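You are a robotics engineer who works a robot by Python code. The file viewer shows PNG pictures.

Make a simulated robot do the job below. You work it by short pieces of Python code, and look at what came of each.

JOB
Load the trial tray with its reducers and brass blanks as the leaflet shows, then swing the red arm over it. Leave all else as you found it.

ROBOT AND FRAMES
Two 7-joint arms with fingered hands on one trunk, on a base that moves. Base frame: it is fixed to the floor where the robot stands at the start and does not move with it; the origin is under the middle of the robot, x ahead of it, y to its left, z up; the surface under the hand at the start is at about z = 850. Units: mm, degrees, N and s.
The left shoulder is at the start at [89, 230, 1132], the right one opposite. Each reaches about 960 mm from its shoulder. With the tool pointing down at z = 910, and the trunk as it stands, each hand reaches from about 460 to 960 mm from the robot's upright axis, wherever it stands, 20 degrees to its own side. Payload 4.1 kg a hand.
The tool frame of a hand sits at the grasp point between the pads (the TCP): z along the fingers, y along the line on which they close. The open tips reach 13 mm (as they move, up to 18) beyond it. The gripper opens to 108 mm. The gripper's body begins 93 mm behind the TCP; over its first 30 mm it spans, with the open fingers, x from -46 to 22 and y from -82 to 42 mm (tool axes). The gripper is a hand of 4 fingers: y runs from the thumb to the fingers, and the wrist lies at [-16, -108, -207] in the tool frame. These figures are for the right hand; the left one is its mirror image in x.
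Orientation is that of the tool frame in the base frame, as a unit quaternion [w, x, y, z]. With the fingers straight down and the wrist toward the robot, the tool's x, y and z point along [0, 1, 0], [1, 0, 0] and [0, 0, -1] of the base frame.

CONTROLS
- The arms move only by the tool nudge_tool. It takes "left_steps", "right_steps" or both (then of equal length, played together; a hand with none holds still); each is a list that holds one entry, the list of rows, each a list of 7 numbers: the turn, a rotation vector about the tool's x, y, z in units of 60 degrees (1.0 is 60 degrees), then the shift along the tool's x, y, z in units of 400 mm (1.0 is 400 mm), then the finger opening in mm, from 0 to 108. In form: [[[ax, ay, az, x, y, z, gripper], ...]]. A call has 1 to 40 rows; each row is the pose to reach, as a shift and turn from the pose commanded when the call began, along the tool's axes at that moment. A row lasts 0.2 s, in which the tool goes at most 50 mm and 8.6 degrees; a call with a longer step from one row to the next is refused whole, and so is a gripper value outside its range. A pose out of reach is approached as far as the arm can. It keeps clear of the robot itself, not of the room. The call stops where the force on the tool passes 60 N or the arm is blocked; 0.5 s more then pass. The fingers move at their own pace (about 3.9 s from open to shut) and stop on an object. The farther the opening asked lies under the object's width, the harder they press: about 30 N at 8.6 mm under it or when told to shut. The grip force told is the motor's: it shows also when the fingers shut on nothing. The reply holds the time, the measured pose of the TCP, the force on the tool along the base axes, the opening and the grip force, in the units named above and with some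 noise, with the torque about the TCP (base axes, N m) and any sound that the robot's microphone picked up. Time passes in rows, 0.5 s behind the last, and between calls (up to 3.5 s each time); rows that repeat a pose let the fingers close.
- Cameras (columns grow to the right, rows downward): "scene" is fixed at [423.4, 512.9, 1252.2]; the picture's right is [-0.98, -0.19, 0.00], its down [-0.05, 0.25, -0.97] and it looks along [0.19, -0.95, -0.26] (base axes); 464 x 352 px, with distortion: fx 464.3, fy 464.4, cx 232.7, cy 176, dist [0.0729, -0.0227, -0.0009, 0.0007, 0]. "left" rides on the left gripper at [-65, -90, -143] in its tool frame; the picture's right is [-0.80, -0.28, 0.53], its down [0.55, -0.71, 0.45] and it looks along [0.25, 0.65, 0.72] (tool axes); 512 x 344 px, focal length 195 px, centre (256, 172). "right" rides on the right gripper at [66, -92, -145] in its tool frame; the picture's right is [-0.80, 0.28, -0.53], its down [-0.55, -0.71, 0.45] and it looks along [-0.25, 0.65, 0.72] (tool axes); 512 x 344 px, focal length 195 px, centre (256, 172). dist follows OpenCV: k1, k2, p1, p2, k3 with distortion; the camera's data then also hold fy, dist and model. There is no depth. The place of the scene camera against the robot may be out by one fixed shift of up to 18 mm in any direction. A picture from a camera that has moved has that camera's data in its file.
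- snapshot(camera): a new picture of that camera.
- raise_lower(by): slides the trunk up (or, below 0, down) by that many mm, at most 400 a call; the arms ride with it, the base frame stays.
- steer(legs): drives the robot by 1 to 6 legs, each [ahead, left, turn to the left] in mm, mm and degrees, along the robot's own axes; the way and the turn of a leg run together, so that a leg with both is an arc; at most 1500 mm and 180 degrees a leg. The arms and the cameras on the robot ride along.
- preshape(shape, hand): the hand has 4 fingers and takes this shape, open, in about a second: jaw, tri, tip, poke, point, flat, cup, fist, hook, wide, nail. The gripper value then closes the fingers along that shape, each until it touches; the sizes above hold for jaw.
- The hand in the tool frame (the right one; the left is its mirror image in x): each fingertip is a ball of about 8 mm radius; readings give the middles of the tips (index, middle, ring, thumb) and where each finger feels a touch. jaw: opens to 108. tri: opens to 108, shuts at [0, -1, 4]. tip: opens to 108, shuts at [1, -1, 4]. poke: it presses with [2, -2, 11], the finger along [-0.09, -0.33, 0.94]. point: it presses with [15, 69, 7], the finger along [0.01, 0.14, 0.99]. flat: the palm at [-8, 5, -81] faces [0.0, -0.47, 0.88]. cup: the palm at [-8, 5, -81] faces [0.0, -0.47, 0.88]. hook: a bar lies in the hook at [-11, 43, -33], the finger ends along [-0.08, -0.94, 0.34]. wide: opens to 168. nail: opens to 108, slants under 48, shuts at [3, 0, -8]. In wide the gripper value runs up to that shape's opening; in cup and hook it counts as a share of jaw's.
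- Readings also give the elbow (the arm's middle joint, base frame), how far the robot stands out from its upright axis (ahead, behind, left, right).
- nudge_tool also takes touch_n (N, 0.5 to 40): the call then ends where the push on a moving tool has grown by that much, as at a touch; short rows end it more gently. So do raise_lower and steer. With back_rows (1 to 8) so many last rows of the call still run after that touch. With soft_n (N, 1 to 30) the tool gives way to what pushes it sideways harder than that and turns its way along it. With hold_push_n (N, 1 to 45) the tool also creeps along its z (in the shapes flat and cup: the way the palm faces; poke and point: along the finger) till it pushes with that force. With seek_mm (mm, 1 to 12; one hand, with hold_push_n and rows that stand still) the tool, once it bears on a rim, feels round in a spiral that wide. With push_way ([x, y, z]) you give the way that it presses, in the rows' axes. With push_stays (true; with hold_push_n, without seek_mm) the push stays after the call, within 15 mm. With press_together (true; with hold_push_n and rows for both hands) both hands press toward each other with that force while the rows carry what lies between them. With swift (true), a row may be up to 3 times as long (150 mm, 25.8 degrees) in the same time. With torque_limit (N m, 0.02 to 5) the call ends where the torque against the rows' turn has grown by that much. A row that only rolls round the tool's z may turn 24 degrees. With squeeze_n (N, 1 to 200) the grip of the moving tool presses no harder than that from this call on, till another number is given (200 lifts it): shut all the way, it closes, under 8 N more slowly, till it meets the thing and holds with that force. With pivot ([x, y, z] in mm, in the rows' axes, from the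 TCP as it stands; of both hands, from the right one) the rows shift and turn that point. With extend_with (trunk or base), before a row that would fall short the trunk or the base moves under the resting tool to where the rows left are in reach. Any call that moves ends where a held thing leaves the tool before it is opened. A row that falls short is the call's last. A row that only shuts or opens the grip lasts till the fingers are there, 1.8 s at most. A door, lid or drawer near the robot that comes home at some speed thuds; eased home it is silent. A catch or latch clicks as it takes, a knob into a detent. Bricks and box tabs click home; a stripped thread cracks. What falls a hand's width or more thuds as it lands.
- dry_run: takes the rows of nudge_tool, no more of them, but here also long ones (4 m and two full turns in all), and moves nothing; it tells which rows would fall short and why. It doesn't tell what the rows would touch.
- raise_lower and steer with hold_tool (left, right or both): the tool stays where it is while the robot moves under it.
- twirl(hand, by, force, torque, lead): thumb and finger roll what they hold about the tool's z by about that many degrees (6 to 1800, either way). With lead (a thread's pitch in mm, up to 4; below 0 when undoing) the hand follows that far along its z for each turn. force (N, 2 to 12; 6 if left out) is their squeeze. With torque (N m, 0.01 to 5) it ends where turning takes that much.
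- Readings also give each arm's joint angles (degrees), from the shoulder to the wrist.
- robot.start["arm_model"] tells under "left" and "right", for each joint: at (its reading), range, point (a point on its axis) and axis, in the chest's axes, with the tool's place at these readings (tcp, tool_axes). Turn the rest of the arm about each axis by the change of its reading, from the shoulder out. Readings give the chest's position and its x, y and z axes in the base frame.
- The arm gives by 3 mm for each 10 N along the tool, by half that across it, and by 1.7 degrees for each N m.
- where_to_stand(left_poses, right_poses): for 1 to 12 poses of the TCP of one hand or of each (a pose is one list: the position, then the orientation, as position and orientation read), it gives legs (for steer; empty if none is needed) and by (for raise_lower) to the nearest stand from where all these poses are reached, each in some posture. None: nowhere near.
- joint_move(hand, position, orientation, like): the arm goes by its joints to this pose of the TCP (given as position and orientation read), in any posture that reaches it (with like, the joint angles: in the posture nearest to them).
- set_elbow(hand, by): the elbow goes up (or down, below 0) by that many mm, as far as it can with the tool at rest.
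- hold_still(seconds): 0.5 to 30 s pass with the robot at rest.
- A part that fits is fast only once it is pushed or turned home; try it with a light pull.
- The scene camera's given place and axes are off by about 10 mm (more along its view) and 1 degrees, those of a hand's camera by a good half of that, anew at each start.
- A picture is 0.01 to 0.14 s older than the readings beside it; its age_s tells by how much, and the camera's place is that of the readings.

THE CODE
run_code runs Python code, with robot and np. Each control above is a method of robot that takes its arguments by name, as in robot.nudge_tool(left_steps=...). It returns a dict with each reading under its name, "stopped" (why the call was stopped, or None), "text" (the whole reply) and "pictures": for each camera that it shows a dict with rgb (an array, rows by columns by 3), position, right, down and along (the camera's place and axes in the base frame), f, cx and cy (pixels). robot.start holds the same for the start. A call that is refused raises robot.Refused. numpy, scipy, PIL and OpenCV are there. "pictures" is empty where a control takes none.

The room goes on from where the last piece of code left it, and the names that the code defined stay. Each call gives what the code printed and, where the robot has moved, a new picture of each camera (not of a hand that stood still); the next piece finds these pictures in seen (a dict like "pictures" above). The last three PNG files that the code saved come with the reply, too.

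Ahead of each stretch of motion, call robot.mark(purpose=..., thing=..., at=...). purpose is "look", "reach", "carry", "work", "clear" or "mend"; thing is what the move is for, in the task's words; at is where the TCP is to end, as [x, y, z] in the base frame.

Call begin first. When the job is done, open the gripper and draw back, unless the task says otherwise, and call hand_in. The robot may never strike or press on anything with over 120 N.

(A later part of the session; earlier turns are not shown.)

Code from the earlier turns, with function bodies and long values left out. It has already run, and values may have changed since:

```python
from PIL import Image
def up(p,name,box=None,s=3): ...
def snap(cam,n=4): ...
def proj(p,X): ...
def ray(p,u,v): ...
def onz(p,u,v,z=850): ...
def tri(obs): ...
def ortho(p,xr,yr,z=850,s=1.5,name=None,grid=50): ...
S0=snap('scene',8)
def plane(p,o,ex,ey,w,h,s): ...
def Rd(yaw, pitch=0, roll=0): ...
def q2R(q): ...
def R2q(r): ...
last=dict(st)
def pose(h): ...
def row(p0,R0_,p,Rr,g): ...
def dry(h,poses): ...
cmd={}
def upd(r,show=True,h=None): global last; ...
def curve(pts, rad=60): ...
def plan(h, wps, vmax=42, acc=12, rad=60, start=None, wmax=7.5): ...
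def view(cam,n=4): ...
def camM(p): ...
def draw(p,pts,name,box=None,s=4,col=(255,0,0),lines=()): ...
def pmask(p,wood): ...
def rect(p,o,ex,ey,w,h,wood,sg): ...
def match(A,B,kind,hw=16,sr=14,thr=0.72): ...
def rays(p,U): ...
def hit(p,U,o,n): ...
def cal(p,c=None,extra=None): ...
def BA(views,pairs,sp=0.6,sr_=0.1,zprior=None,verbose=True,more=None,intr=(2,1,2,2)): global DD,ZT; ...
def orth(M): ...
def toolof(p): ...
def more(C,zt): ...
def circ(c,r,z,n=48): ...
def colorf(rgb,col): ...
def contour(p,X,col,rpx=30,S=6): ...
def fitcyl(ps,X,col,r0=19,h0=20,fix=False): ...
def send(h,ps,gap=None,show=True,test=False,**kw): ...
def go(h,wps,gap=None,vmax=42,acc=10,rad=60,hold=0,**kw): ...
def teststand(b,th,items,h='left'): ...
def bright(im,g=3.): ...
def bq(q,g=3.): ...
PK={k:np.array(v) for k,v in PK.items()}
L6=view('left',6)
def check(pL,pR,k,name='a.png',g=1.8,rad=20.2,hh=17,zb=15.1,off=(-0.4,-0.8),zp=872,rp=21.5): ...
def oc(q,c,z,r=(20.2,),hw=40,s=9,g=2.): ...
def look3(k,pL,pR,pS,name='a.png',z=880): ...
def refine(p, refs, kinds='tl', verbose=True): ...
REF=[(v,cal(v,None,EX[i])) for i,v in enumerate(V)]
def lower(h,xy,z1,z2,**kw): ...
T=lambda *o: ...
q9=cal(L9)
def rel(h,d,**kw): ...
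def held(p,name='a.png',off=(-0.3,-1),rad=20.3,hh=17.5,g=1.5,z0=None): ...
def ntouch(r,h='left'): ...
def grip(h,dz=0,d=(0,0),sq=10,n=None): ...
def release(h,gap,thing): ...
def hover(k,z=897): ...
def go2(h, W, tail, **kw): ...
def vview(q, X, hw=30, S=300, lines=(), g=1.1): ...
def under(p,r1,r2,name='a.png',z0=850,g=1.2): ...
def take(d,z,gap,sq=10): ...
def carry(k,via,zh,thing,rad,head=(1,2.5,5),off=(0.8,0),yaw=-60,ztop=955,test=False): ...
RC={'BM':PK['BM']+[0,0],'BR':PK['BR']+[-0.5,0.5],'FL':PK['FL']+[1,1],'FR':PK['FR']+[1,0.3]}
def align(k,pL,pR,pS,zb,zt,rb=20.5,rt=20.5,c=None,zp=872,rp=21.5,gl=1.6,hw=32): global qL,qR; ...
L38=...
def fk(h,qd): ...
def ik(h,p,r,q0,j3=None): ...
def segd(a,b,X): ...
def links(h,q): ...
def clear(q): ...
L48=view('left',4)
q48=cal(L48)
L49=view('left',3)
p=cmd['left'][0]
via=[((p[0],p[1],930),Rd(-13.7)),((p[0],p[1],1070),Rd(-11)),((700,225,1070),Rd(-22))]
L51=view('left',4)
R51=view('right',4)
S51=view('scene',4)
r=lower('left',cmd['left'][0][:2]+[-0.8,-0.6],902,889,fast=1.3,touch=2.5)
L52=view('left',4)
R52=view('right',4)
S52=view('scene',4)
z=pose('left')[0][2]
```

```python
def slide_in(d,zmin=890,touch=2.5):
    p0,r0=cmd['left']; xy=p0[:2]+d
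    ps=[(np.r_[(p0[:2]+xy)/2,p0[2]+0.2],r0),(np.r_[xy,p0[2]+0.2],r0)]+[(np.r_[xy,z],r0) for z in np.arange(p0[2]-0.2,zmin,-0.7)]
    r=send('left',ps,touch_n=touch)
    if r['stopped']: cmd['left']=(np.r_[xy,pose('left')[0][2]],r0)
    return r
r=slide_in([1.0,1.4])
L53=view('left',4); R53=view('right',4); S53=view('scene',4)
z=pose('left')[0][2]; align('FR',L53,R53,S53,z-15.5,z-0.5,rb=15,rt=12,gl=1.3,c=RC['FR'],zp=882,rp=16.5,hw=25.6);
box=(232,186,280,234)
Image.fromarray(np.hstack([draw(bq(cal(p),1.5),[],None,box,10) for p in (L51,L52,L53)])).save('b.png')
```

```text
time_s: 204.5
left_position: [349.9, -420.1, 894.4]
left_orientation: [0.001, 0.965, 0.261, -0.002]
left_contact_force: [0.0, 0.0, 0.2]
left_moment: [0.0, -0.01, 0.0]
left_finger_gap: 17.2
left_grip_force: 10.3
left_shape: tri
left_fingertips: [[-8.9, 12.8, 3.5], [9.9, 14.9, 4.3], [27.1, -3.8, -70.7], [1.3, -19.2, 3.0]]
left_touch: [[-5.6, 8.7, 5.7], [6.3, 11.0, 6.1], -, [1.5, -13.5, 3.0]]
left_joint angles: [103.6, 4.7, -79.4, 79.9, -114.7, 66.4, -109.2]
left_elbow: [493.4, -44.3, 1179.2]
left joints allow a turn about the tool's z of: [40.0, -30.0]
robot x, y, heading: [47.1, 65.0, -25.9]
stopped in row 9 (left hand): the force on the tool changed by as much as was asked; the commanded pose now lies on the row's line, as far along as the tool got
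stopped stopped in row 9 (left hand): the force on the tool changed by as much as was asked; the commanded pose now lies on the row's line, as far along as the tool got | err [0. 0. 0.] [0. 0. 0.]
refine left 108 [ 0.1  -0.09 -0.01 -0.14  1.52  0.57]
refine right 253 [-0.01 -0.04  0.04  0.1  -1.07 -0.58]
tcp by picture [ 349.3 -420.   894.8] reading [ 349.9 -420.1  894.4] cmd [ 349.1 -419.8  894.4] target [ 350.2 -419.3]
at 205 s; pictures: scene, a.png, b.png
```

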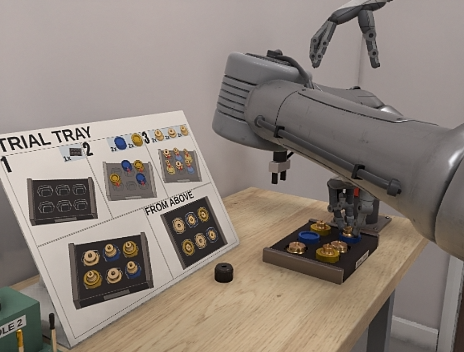

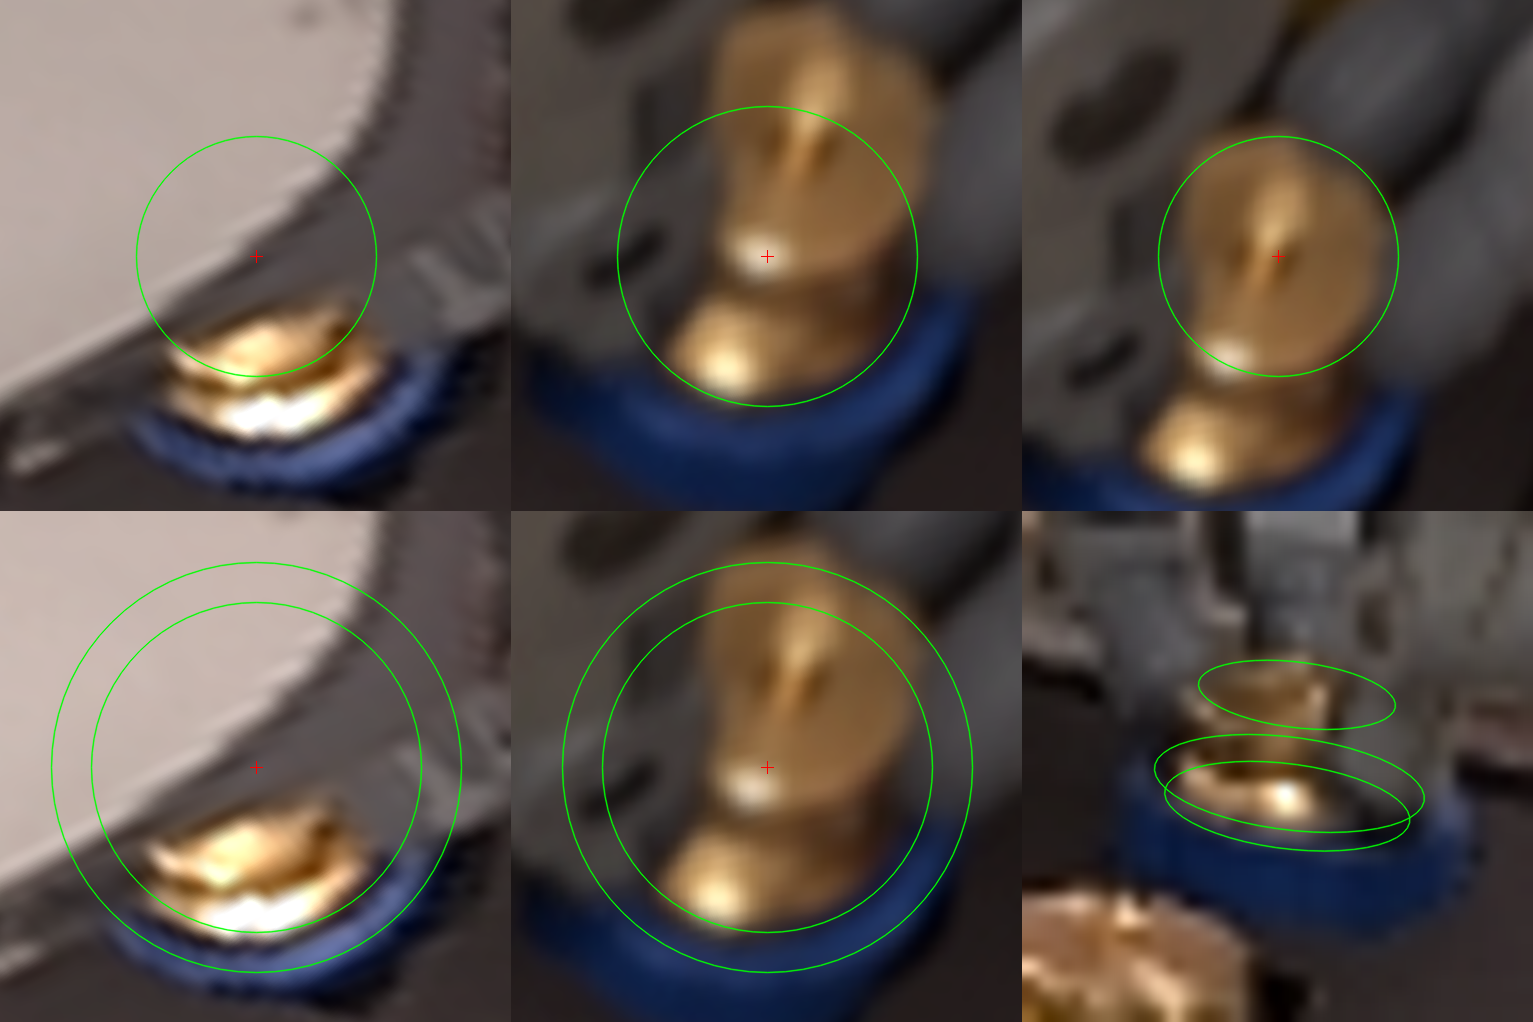

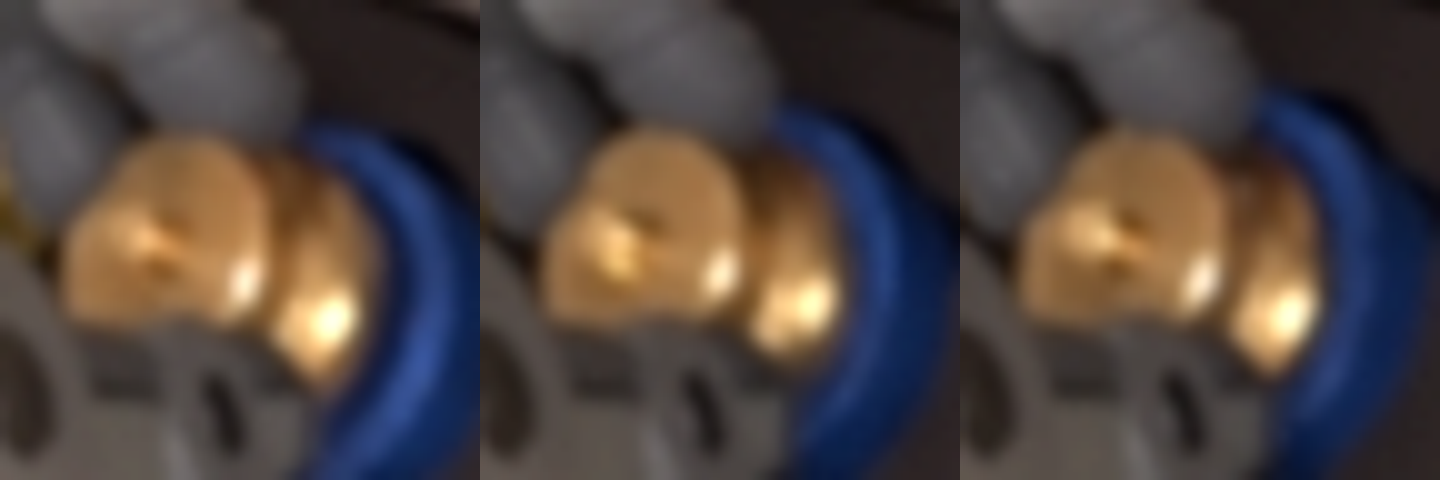

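```python
release('left',34,'medium blank in the front right blue reducer')
look3('FR',view('left',3),view('right',3),view('scene',3),'c.png',z=886)
p,r0=cmd['left']; b=np.array([987,224.])
W=[((p[0],p[1],970),Rd(-60)),((700,190,1070),Rd(-18)),((b[0]-5,b[1]+2,1070),Rd(10)),((*b,935),Rd(10))]
go2('left',W,[3,5],test=True,rad=[40,150,45],acc=7,vmax=45)
robot.mark(purpose='reach',thing='second medium brass blank',at=[998,221,866])
r=go2('left',W,[3,5],gap=40,rad=[40,150,45],acc=7,vmax=45)
L54=view('left',4); R54=view('right',6); S54=view('scene',4)
under(L54,15,12,g=1.6); up(L54,'b.png')
```

```text
released 34.5 [350.0, -420.1, 894.4] None []
34 every row is in reach
left fingertips at the last pose, as now bent (base frame): [[1012.0, 221.0, 923.0], [1009.0, 240.0, 923.0], [975.0, 251.0, 987.0], [960.0, 223.0, 924.0]]
time_s: 213.8
left_position: [985.2, 224.8, 926.4]
left_orientation: [0.0, 0.641, 0.767, -0.003]
left_contact_force: [-0.1, -0.4, 1.0]
left_moment: [0.01, -0.01, 0.02]
left_finger_gap: 39.1
left_grip_force: 0.1
left_shape: tri
left_fingertips: [[-8.9, 27.9, 4.8], [9.6, 28.0, 3.4], [26.7, -7.4, -59.9], [2.4, -29.3, 2.5]]
left_joint angles: [80.2, 70.5, -80.6, 51.8, -101.0, 58.2, -139.4]
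left_elbow: [583.3, 385.8, 1163.3]
left joints allow a turn about the tool's z of: [20.0, -60.0]
robot x, y, heading: [47.1, 65.0, -25.9]
stopped None | err [-1.8  0.8 -3.6] [-0.26  0.22  0.23]
tool [986.1 224.1 926.3] cmd [987. 224. 930.]
at 214 s; pictures: scene, left, c.png, a.png, b.png
```

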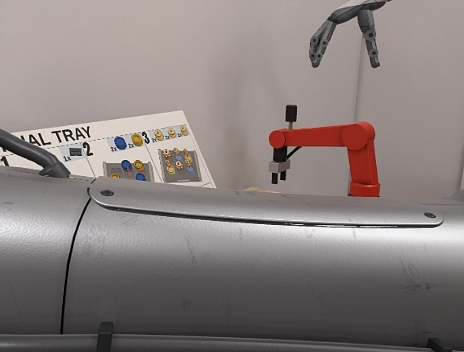

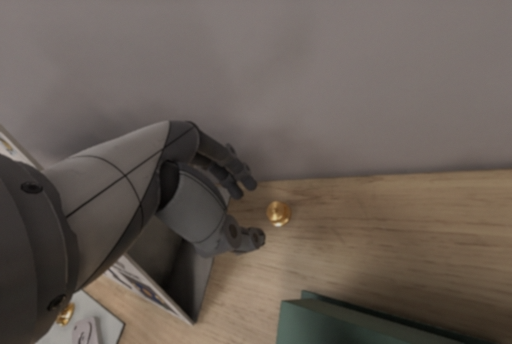

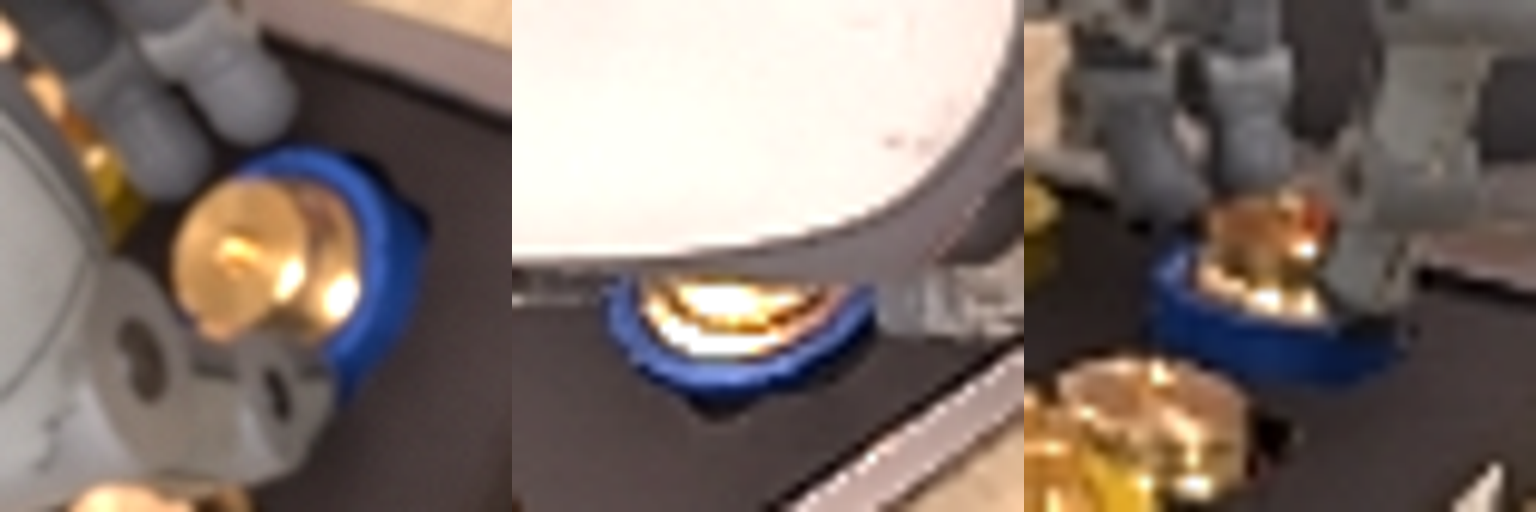

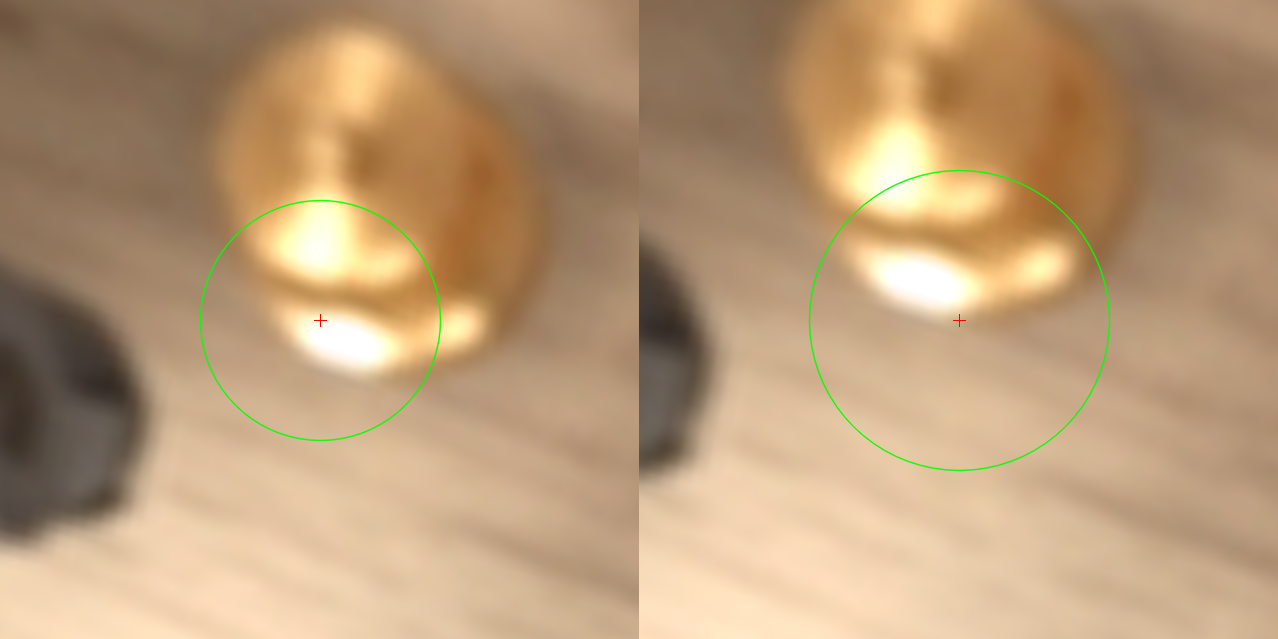

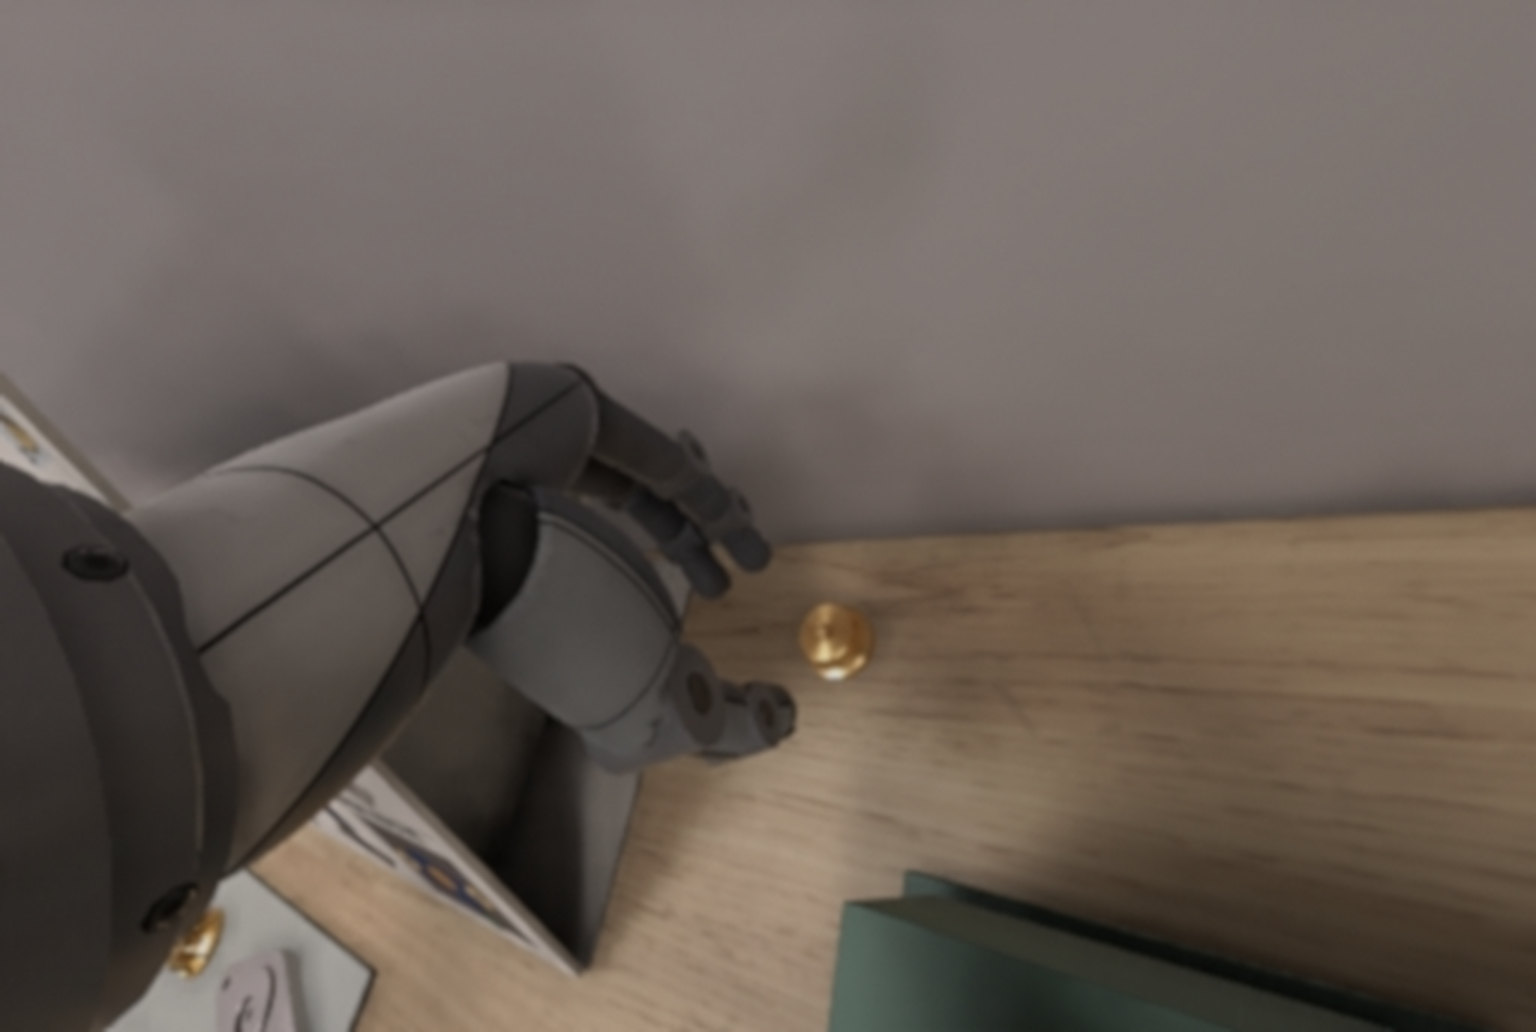

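```python
r=rel('left',(16.5,-2.2,-60),vmax=5,acc=2,touch_n=4,gap=39)
L55=view('left',3); under(L55,15,12,g=1.6,name='b.png')
if not r['stopped'] and abs(last['left_position'][2]-866.2)<1.6:
    r=grip('left',sq=10); L56=view('left',3); under(L56,15,12,g=1.6)
```

```text
time_s: 217.3
left_position: [1003.2, 224.0, 867.9]
left_orientation: [0.0, 0.641, 0.767, -0.003]
left_contact_force: [-0.4, -0.2, -0.4]
left_moment: [0.0, 0.02, 0.01]
left_finger_gap: 38.3
left_grip_force: 0.0
left_shape: tri
left_fingertips: [[-9.0, 26.9, 3.3], [10.2, 26.4, 3.3], [26.7, -7.4, -59.9], [2.6, -28.1, 3.6]]
left_joint angles: [75.4, 65.5, -80.3, 44.8, -100.5, 52.7, -141.3]
left_elbow: [592.7, 362.0, 1131.5]
left joints allow a turn about the tool's z of: [10.0, -50.0]
robot x, y, heading: [47.1, 65.0, -25.9]
stopped None | err [-0.3  2.2 -2.1] [-0.26  0.22  0.23]
tool [1003.4  223.   866.7] cmd [1003.5  221.8  870. ]
at 217 s; pictures: scene, left, b.png
```

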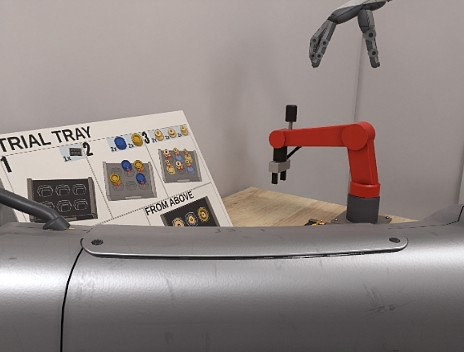

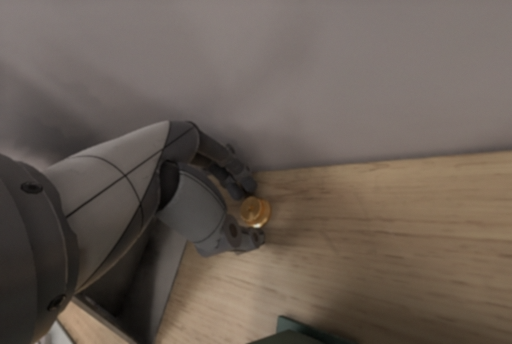

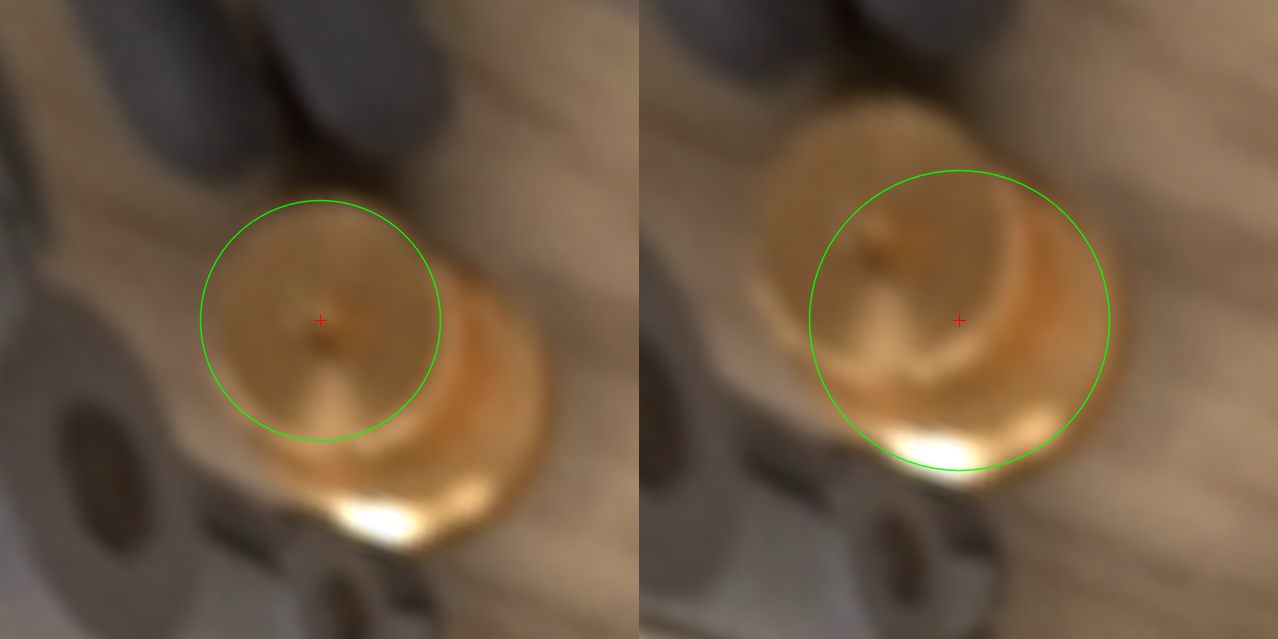

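```python
r=grip('left',-0.7,(0,-1.4),n=7)
L56=view('left',3)
p=cmd['left'][0]
via=[((p[0]-3,p[1]+1,930),Rd(10)),((p[0]-20,p[1]+5,1075),Rd(10)),((700,190,1070),Rd(-18))]
carry('BM',via,906,'',[20,45,150,40],ztop=975,off=(0.8,-0.8),test=True)
if ntouch(r)>=3 and last['left_grip_force']>5:
    r=carry('BM',via,906,'medium blank to the back middle blue reducer',[20,45,150,40],ztop=975,off=(0.8,-0.8))
    L57=view('left',4); R57=view('right',4); S57=view('scene',4)
    z=pose('left')[0][2]; align('BM',L57,R57,S57,z-15.5,z-0.5,rb=15,rt=12,gl=1.3,c=RC['BM'],zp=882,rp=16.5,hw=25.6)
```

```text
{'position': [1003.1, 221.5, 867.5], 'finger_gap': 18.2, 'grip_force': 10.2, 'fingertips': [[-9.8, 13.9, 4.3], [9.1, 16.7, 4.5], [27.3, -5.6, -68.1], [0.8, -17.6, 3.2]], 'contact_force': [-0.2, 0.7, 0.7]} [[-7.6, 9.6, 3.5], [4.6, 15.0, 12.1], None, [-0.7, -12.2, 2.6]]
38 every row is in reach
left fingertips at the last pose, as now bent (base frame): [[430.0, -411.0, 903.0], [448.0, -404.0, 903.0], [453.0, -375.0, 974.0], [424.0, -378.0, 904.0]]
time_s: 228.0
left_position: [433.2, -395.8, 906.2]
left_orientation: [0.002, 0.966, 0.26, -0.002]
left_contact_force: [0.9, 0.7, -1.8]
left_moment: [-0.02, -0.01, 0.01]
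left_finger_gap: 18.3
left_grip_force: 10.6
left_shape: tri
left_fingertips: [[-10.7, 15.1, 4.4], [9.8, 16.1, 3.6], [27.0, -5.2, -70.8], [-0.9, -18.1, 3.0]]
left_touch: [[-8.1, 9.6, 4.0], [5.3, 11.3, 4.2], -, [0.0, -11.8, 2.1]]
left_joint angles: [100.0, 14.0, -79.1, 81.4, -112.7, 63.3, -118.2]
left_elbow: [537.9, 4.3, 1178.7]
left joints allow a turn about the tool's z of: [30.0, -60.0]
robot x, y, heading: [47.1, 65.0, -25.9]
stopped None | err [ 2.  -1.6  0.2] [-0.28  0.16  0.13]
refine left 134 [ 0.02 -0.15 -0.03 -1.26  1.03  1.31]
refine right 224 [-0.04  0.03  0.04 -0.1  -0.52 -0.41]
tcp by picture [ 431.5 -395.   906.3] reading [ 433.2 -395.8  906.2] cmd [ 431.2 -394.2  906. ] target [ 430.4 -393.4]
at 228 s; pictures: scene, left, a.png
```

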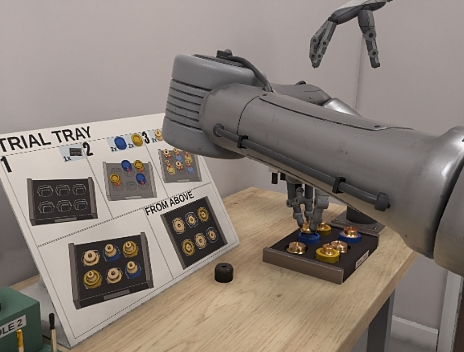

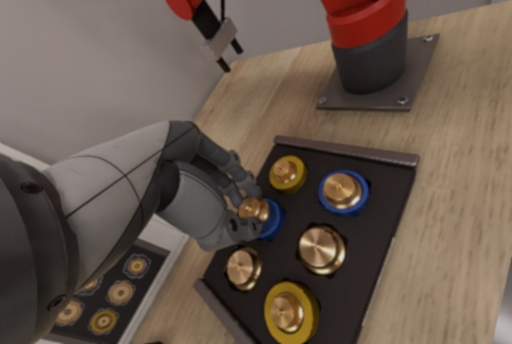

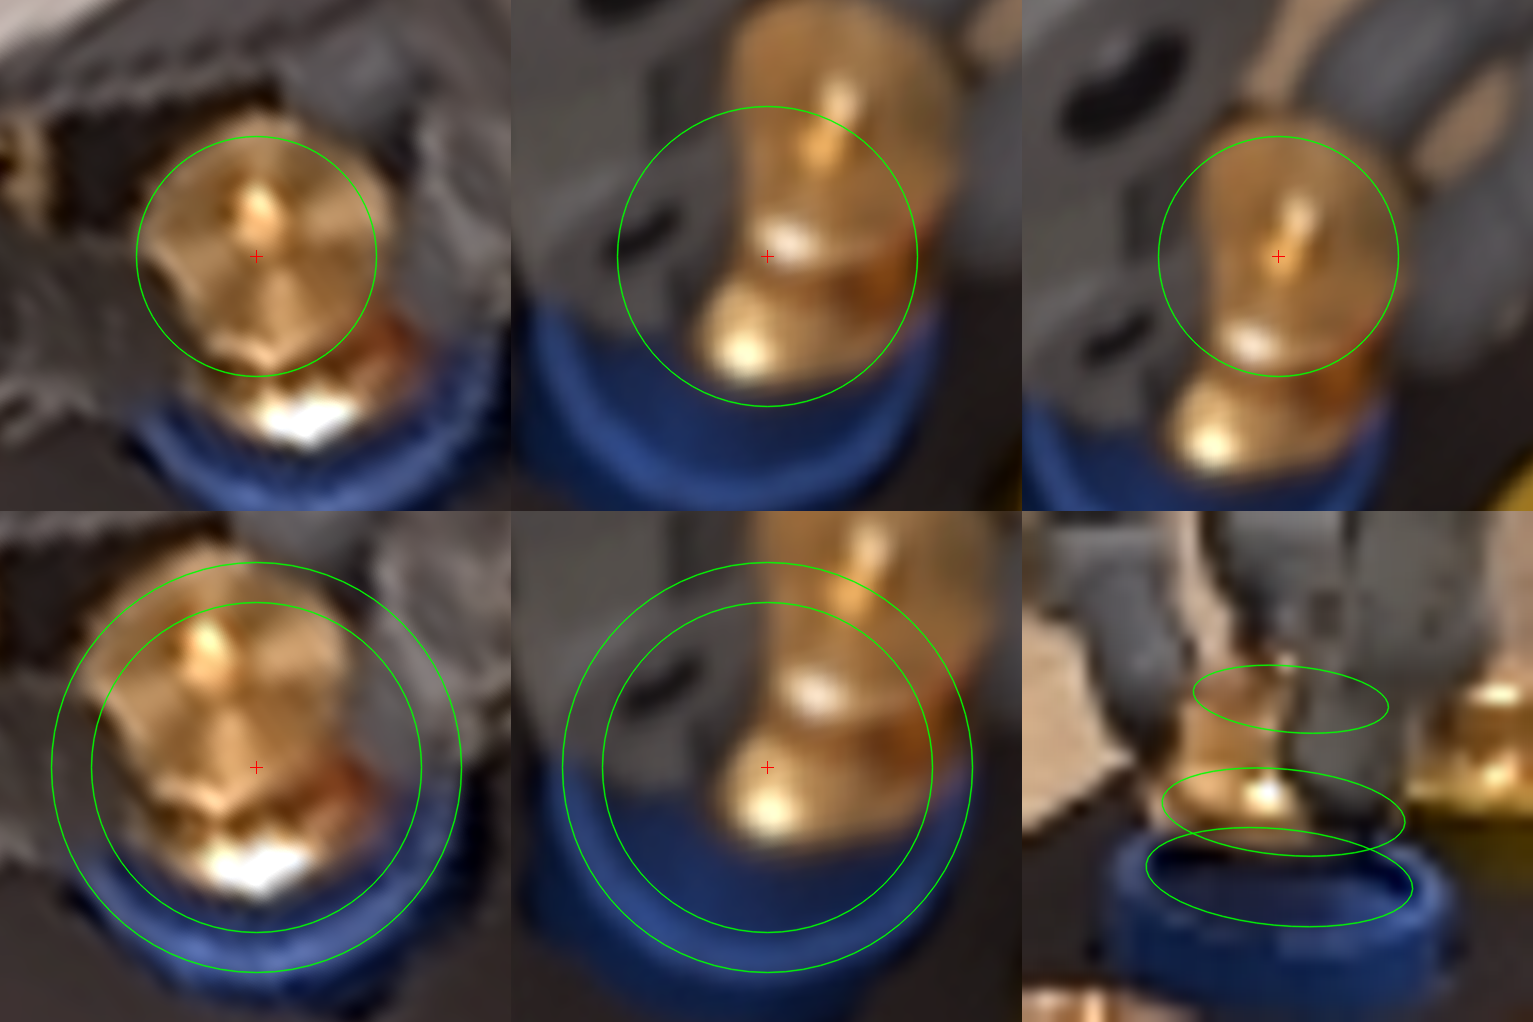

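```python
r=lower('left',cmd['left'][0][:2]+[-1.8,1.1],901.5,889,fast=1.0,touch=2.5)
L58=view('left',4); R58=view('right',4); S58=view('scene',4)
z=pose('left')[0][2]; align('BM',L58,R58,S58,z-15.5,z-0.5,rb=15,rt=12,gl=1.3,c=RC['BM'],zp=882,rp=16.5,hw=25.6);
```

```text
time_s: 231.8
left_position: [429.5, -394.0, 894.6]
left_orientation: [0.002, 0.966, 0.26, -0.002]
left_contact_force: [0.3, -1.0, -0.4]
left_moment: [0.0, -0.03, -0.01]
left_finger_gap: 19.0
left_grip_force: 10.0
left_shape: tri
left_fingertips: [[-10.6, 15.1, 4.3], [10.1, 16.5, 2.7], [27.0, -5.2, -70.8], [-0.9, -18.1, 3.0]]
left_touch: [[-7.1, 11.3, 6.1], [6.2, 11.9, 5.3], -, [0.5, -11.8, 2.7]]
left_joint angles: [99.4, 13.7, -79.8, 81.9, -113.9, 62.9, -117.0]
left_elbow: [537.8, 1.0, 1173.7]
left joints allow a turn about the tool's z of: [30.0, -60.0]
robot x, y, heading: [47.1, 65.0, -25.9]
stopped in row 16 (left hand): the force on the tool changed by as much as was asked; the commanded pose now lies on the row's line, as far along as the tool got
stopped stopped in row 16 (left hand): the force on the tool changed by as much as was asked; the commanded pose now lies on the row's line, as far along as the tool got | err [0. 0. 0.] [0. 0. 0.]
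refine left 132 [ 0.08 -0.07  0.09  0.59  1.84  0.34]
refine right 238 [-0.04  0.03  0.05 -0.04 -0.51 -0.33]
tcp by picture [ 428.5 -393.6  894.8] reading [ 429.5 -394.   894.6] cmd [ 429.4 -393.1  894.6] target [ 430.4 -393.4]
at 232 s; pictures: scene, left, a.png
```

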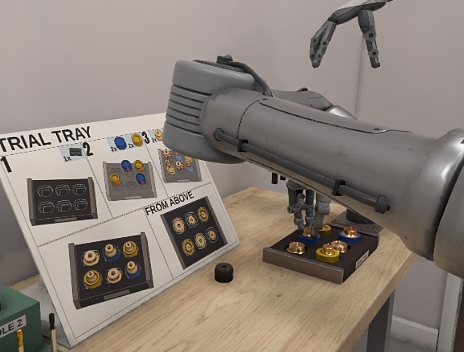

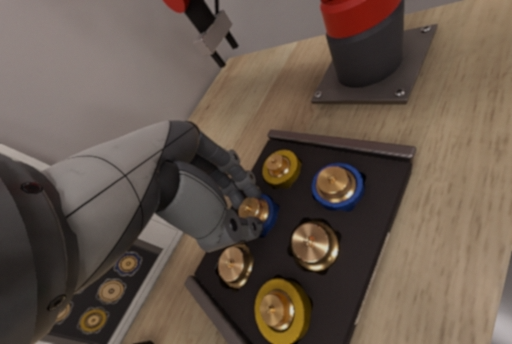

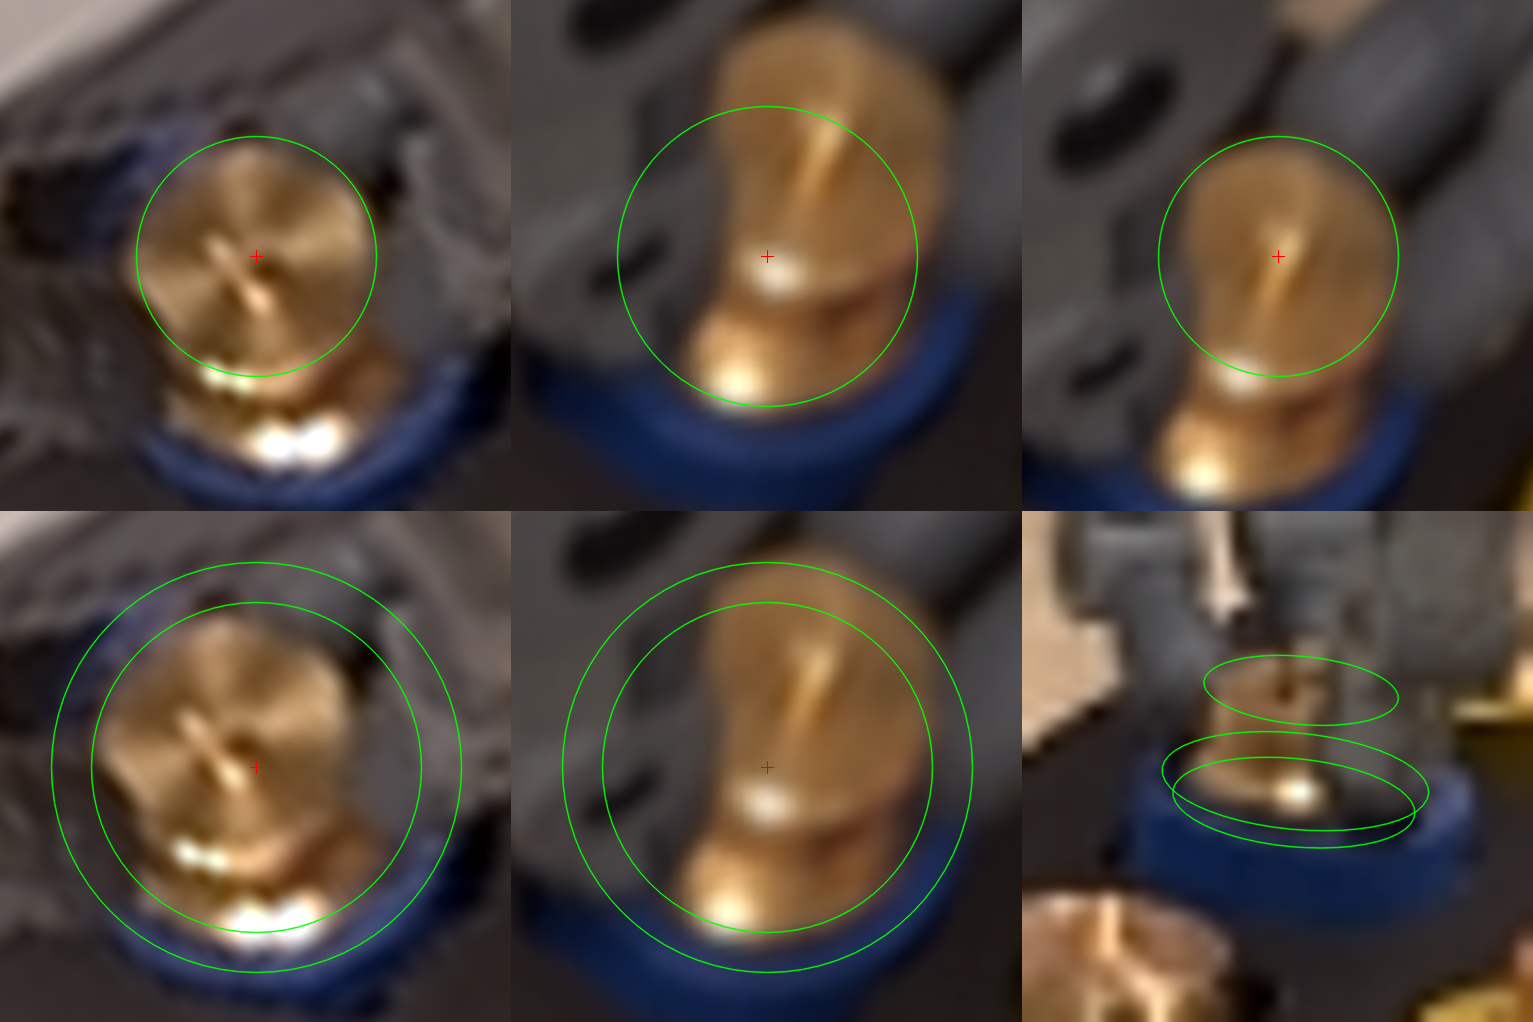

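```python
release('left',34,'medium blank in the back middle blue reducer')
L59=view('left',6)
p,r0=cmd['left']
robot.mark(purpose='clear',thing='loaded trial tray',at=[520,-150,990])
r=go('left',[((p[0],p[1],965),Rd(-60)),((520,-150,990),Rd(-58))],rad=[45],acc=7,gap=50,show=False)
print(last['left_position'],last['left_joint angles'],last['right_joint angles'],last['right_elbow'])
L60=view('left',8); R60=view('right',8); S60=view('scene',4)
q59=refine(L59,[REF[3],REF[6],REF[8]]); q60=refine(L60,[REF[3],REF[6],REF[8]]); qR=refine(R60,[REF[3],REF[7]])
def mdl(k):
    c=RC.get(k,PK[k])
    if k in('BL','FM'): return [circ(c,15.5,880)]
    return [circ(c,20.5,882),circ(c,9.3 if k in('FL','BR') else 12,893.3)]
Image.fromarray(np.vstack([np.hstack([vview(q,(*PK[k],882),hw=29,S=256,g=1.3,lines=mdl(k) if ln else ())[0] for k in PK]) for q,ln in ((q59,0),(q59,1),(q60,1),(qR,1))])).save('a.png')
a=draw(cal(S0),[],None,(255,90,405,245),5); b=draw(qR,[],None,(130,180,310,344),4.3)
Image.fromarray(bright(np.hstack([a[:700],b[:700]]),1.2)).save('b.png')
Image.fromarray(bright(np.vstack([draw(cal(v),[],None,(110,0,440,150),3.5) for v in (L6,L38)]),1.4)).save('c.png')
```

```text
released 35.4 [429.6, -393.9, 894.6] None []
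[520.0, -150.0, 990.7] [97.0, 54.8, -73.9, 116.2, -103.1, 65.5, -123.2] [-21.4, 130.8, 43.0, 93.6, 131.9, -63.4, -1.7] [-50.8, -470.5, 1345.0]
refine left 134 [ 0.09 -0.09  0.09  0.57  1.8   0.3 ]
refine left 167 [-0.05 -0.08 -0.05 -1.71 -0.29 -0.12]
refine right 258 [-0.04  0.    0.05 -0.2  -0.41 -0.47]
at 236 s; pictures: scene, left, a.png, b.png, c.png
```

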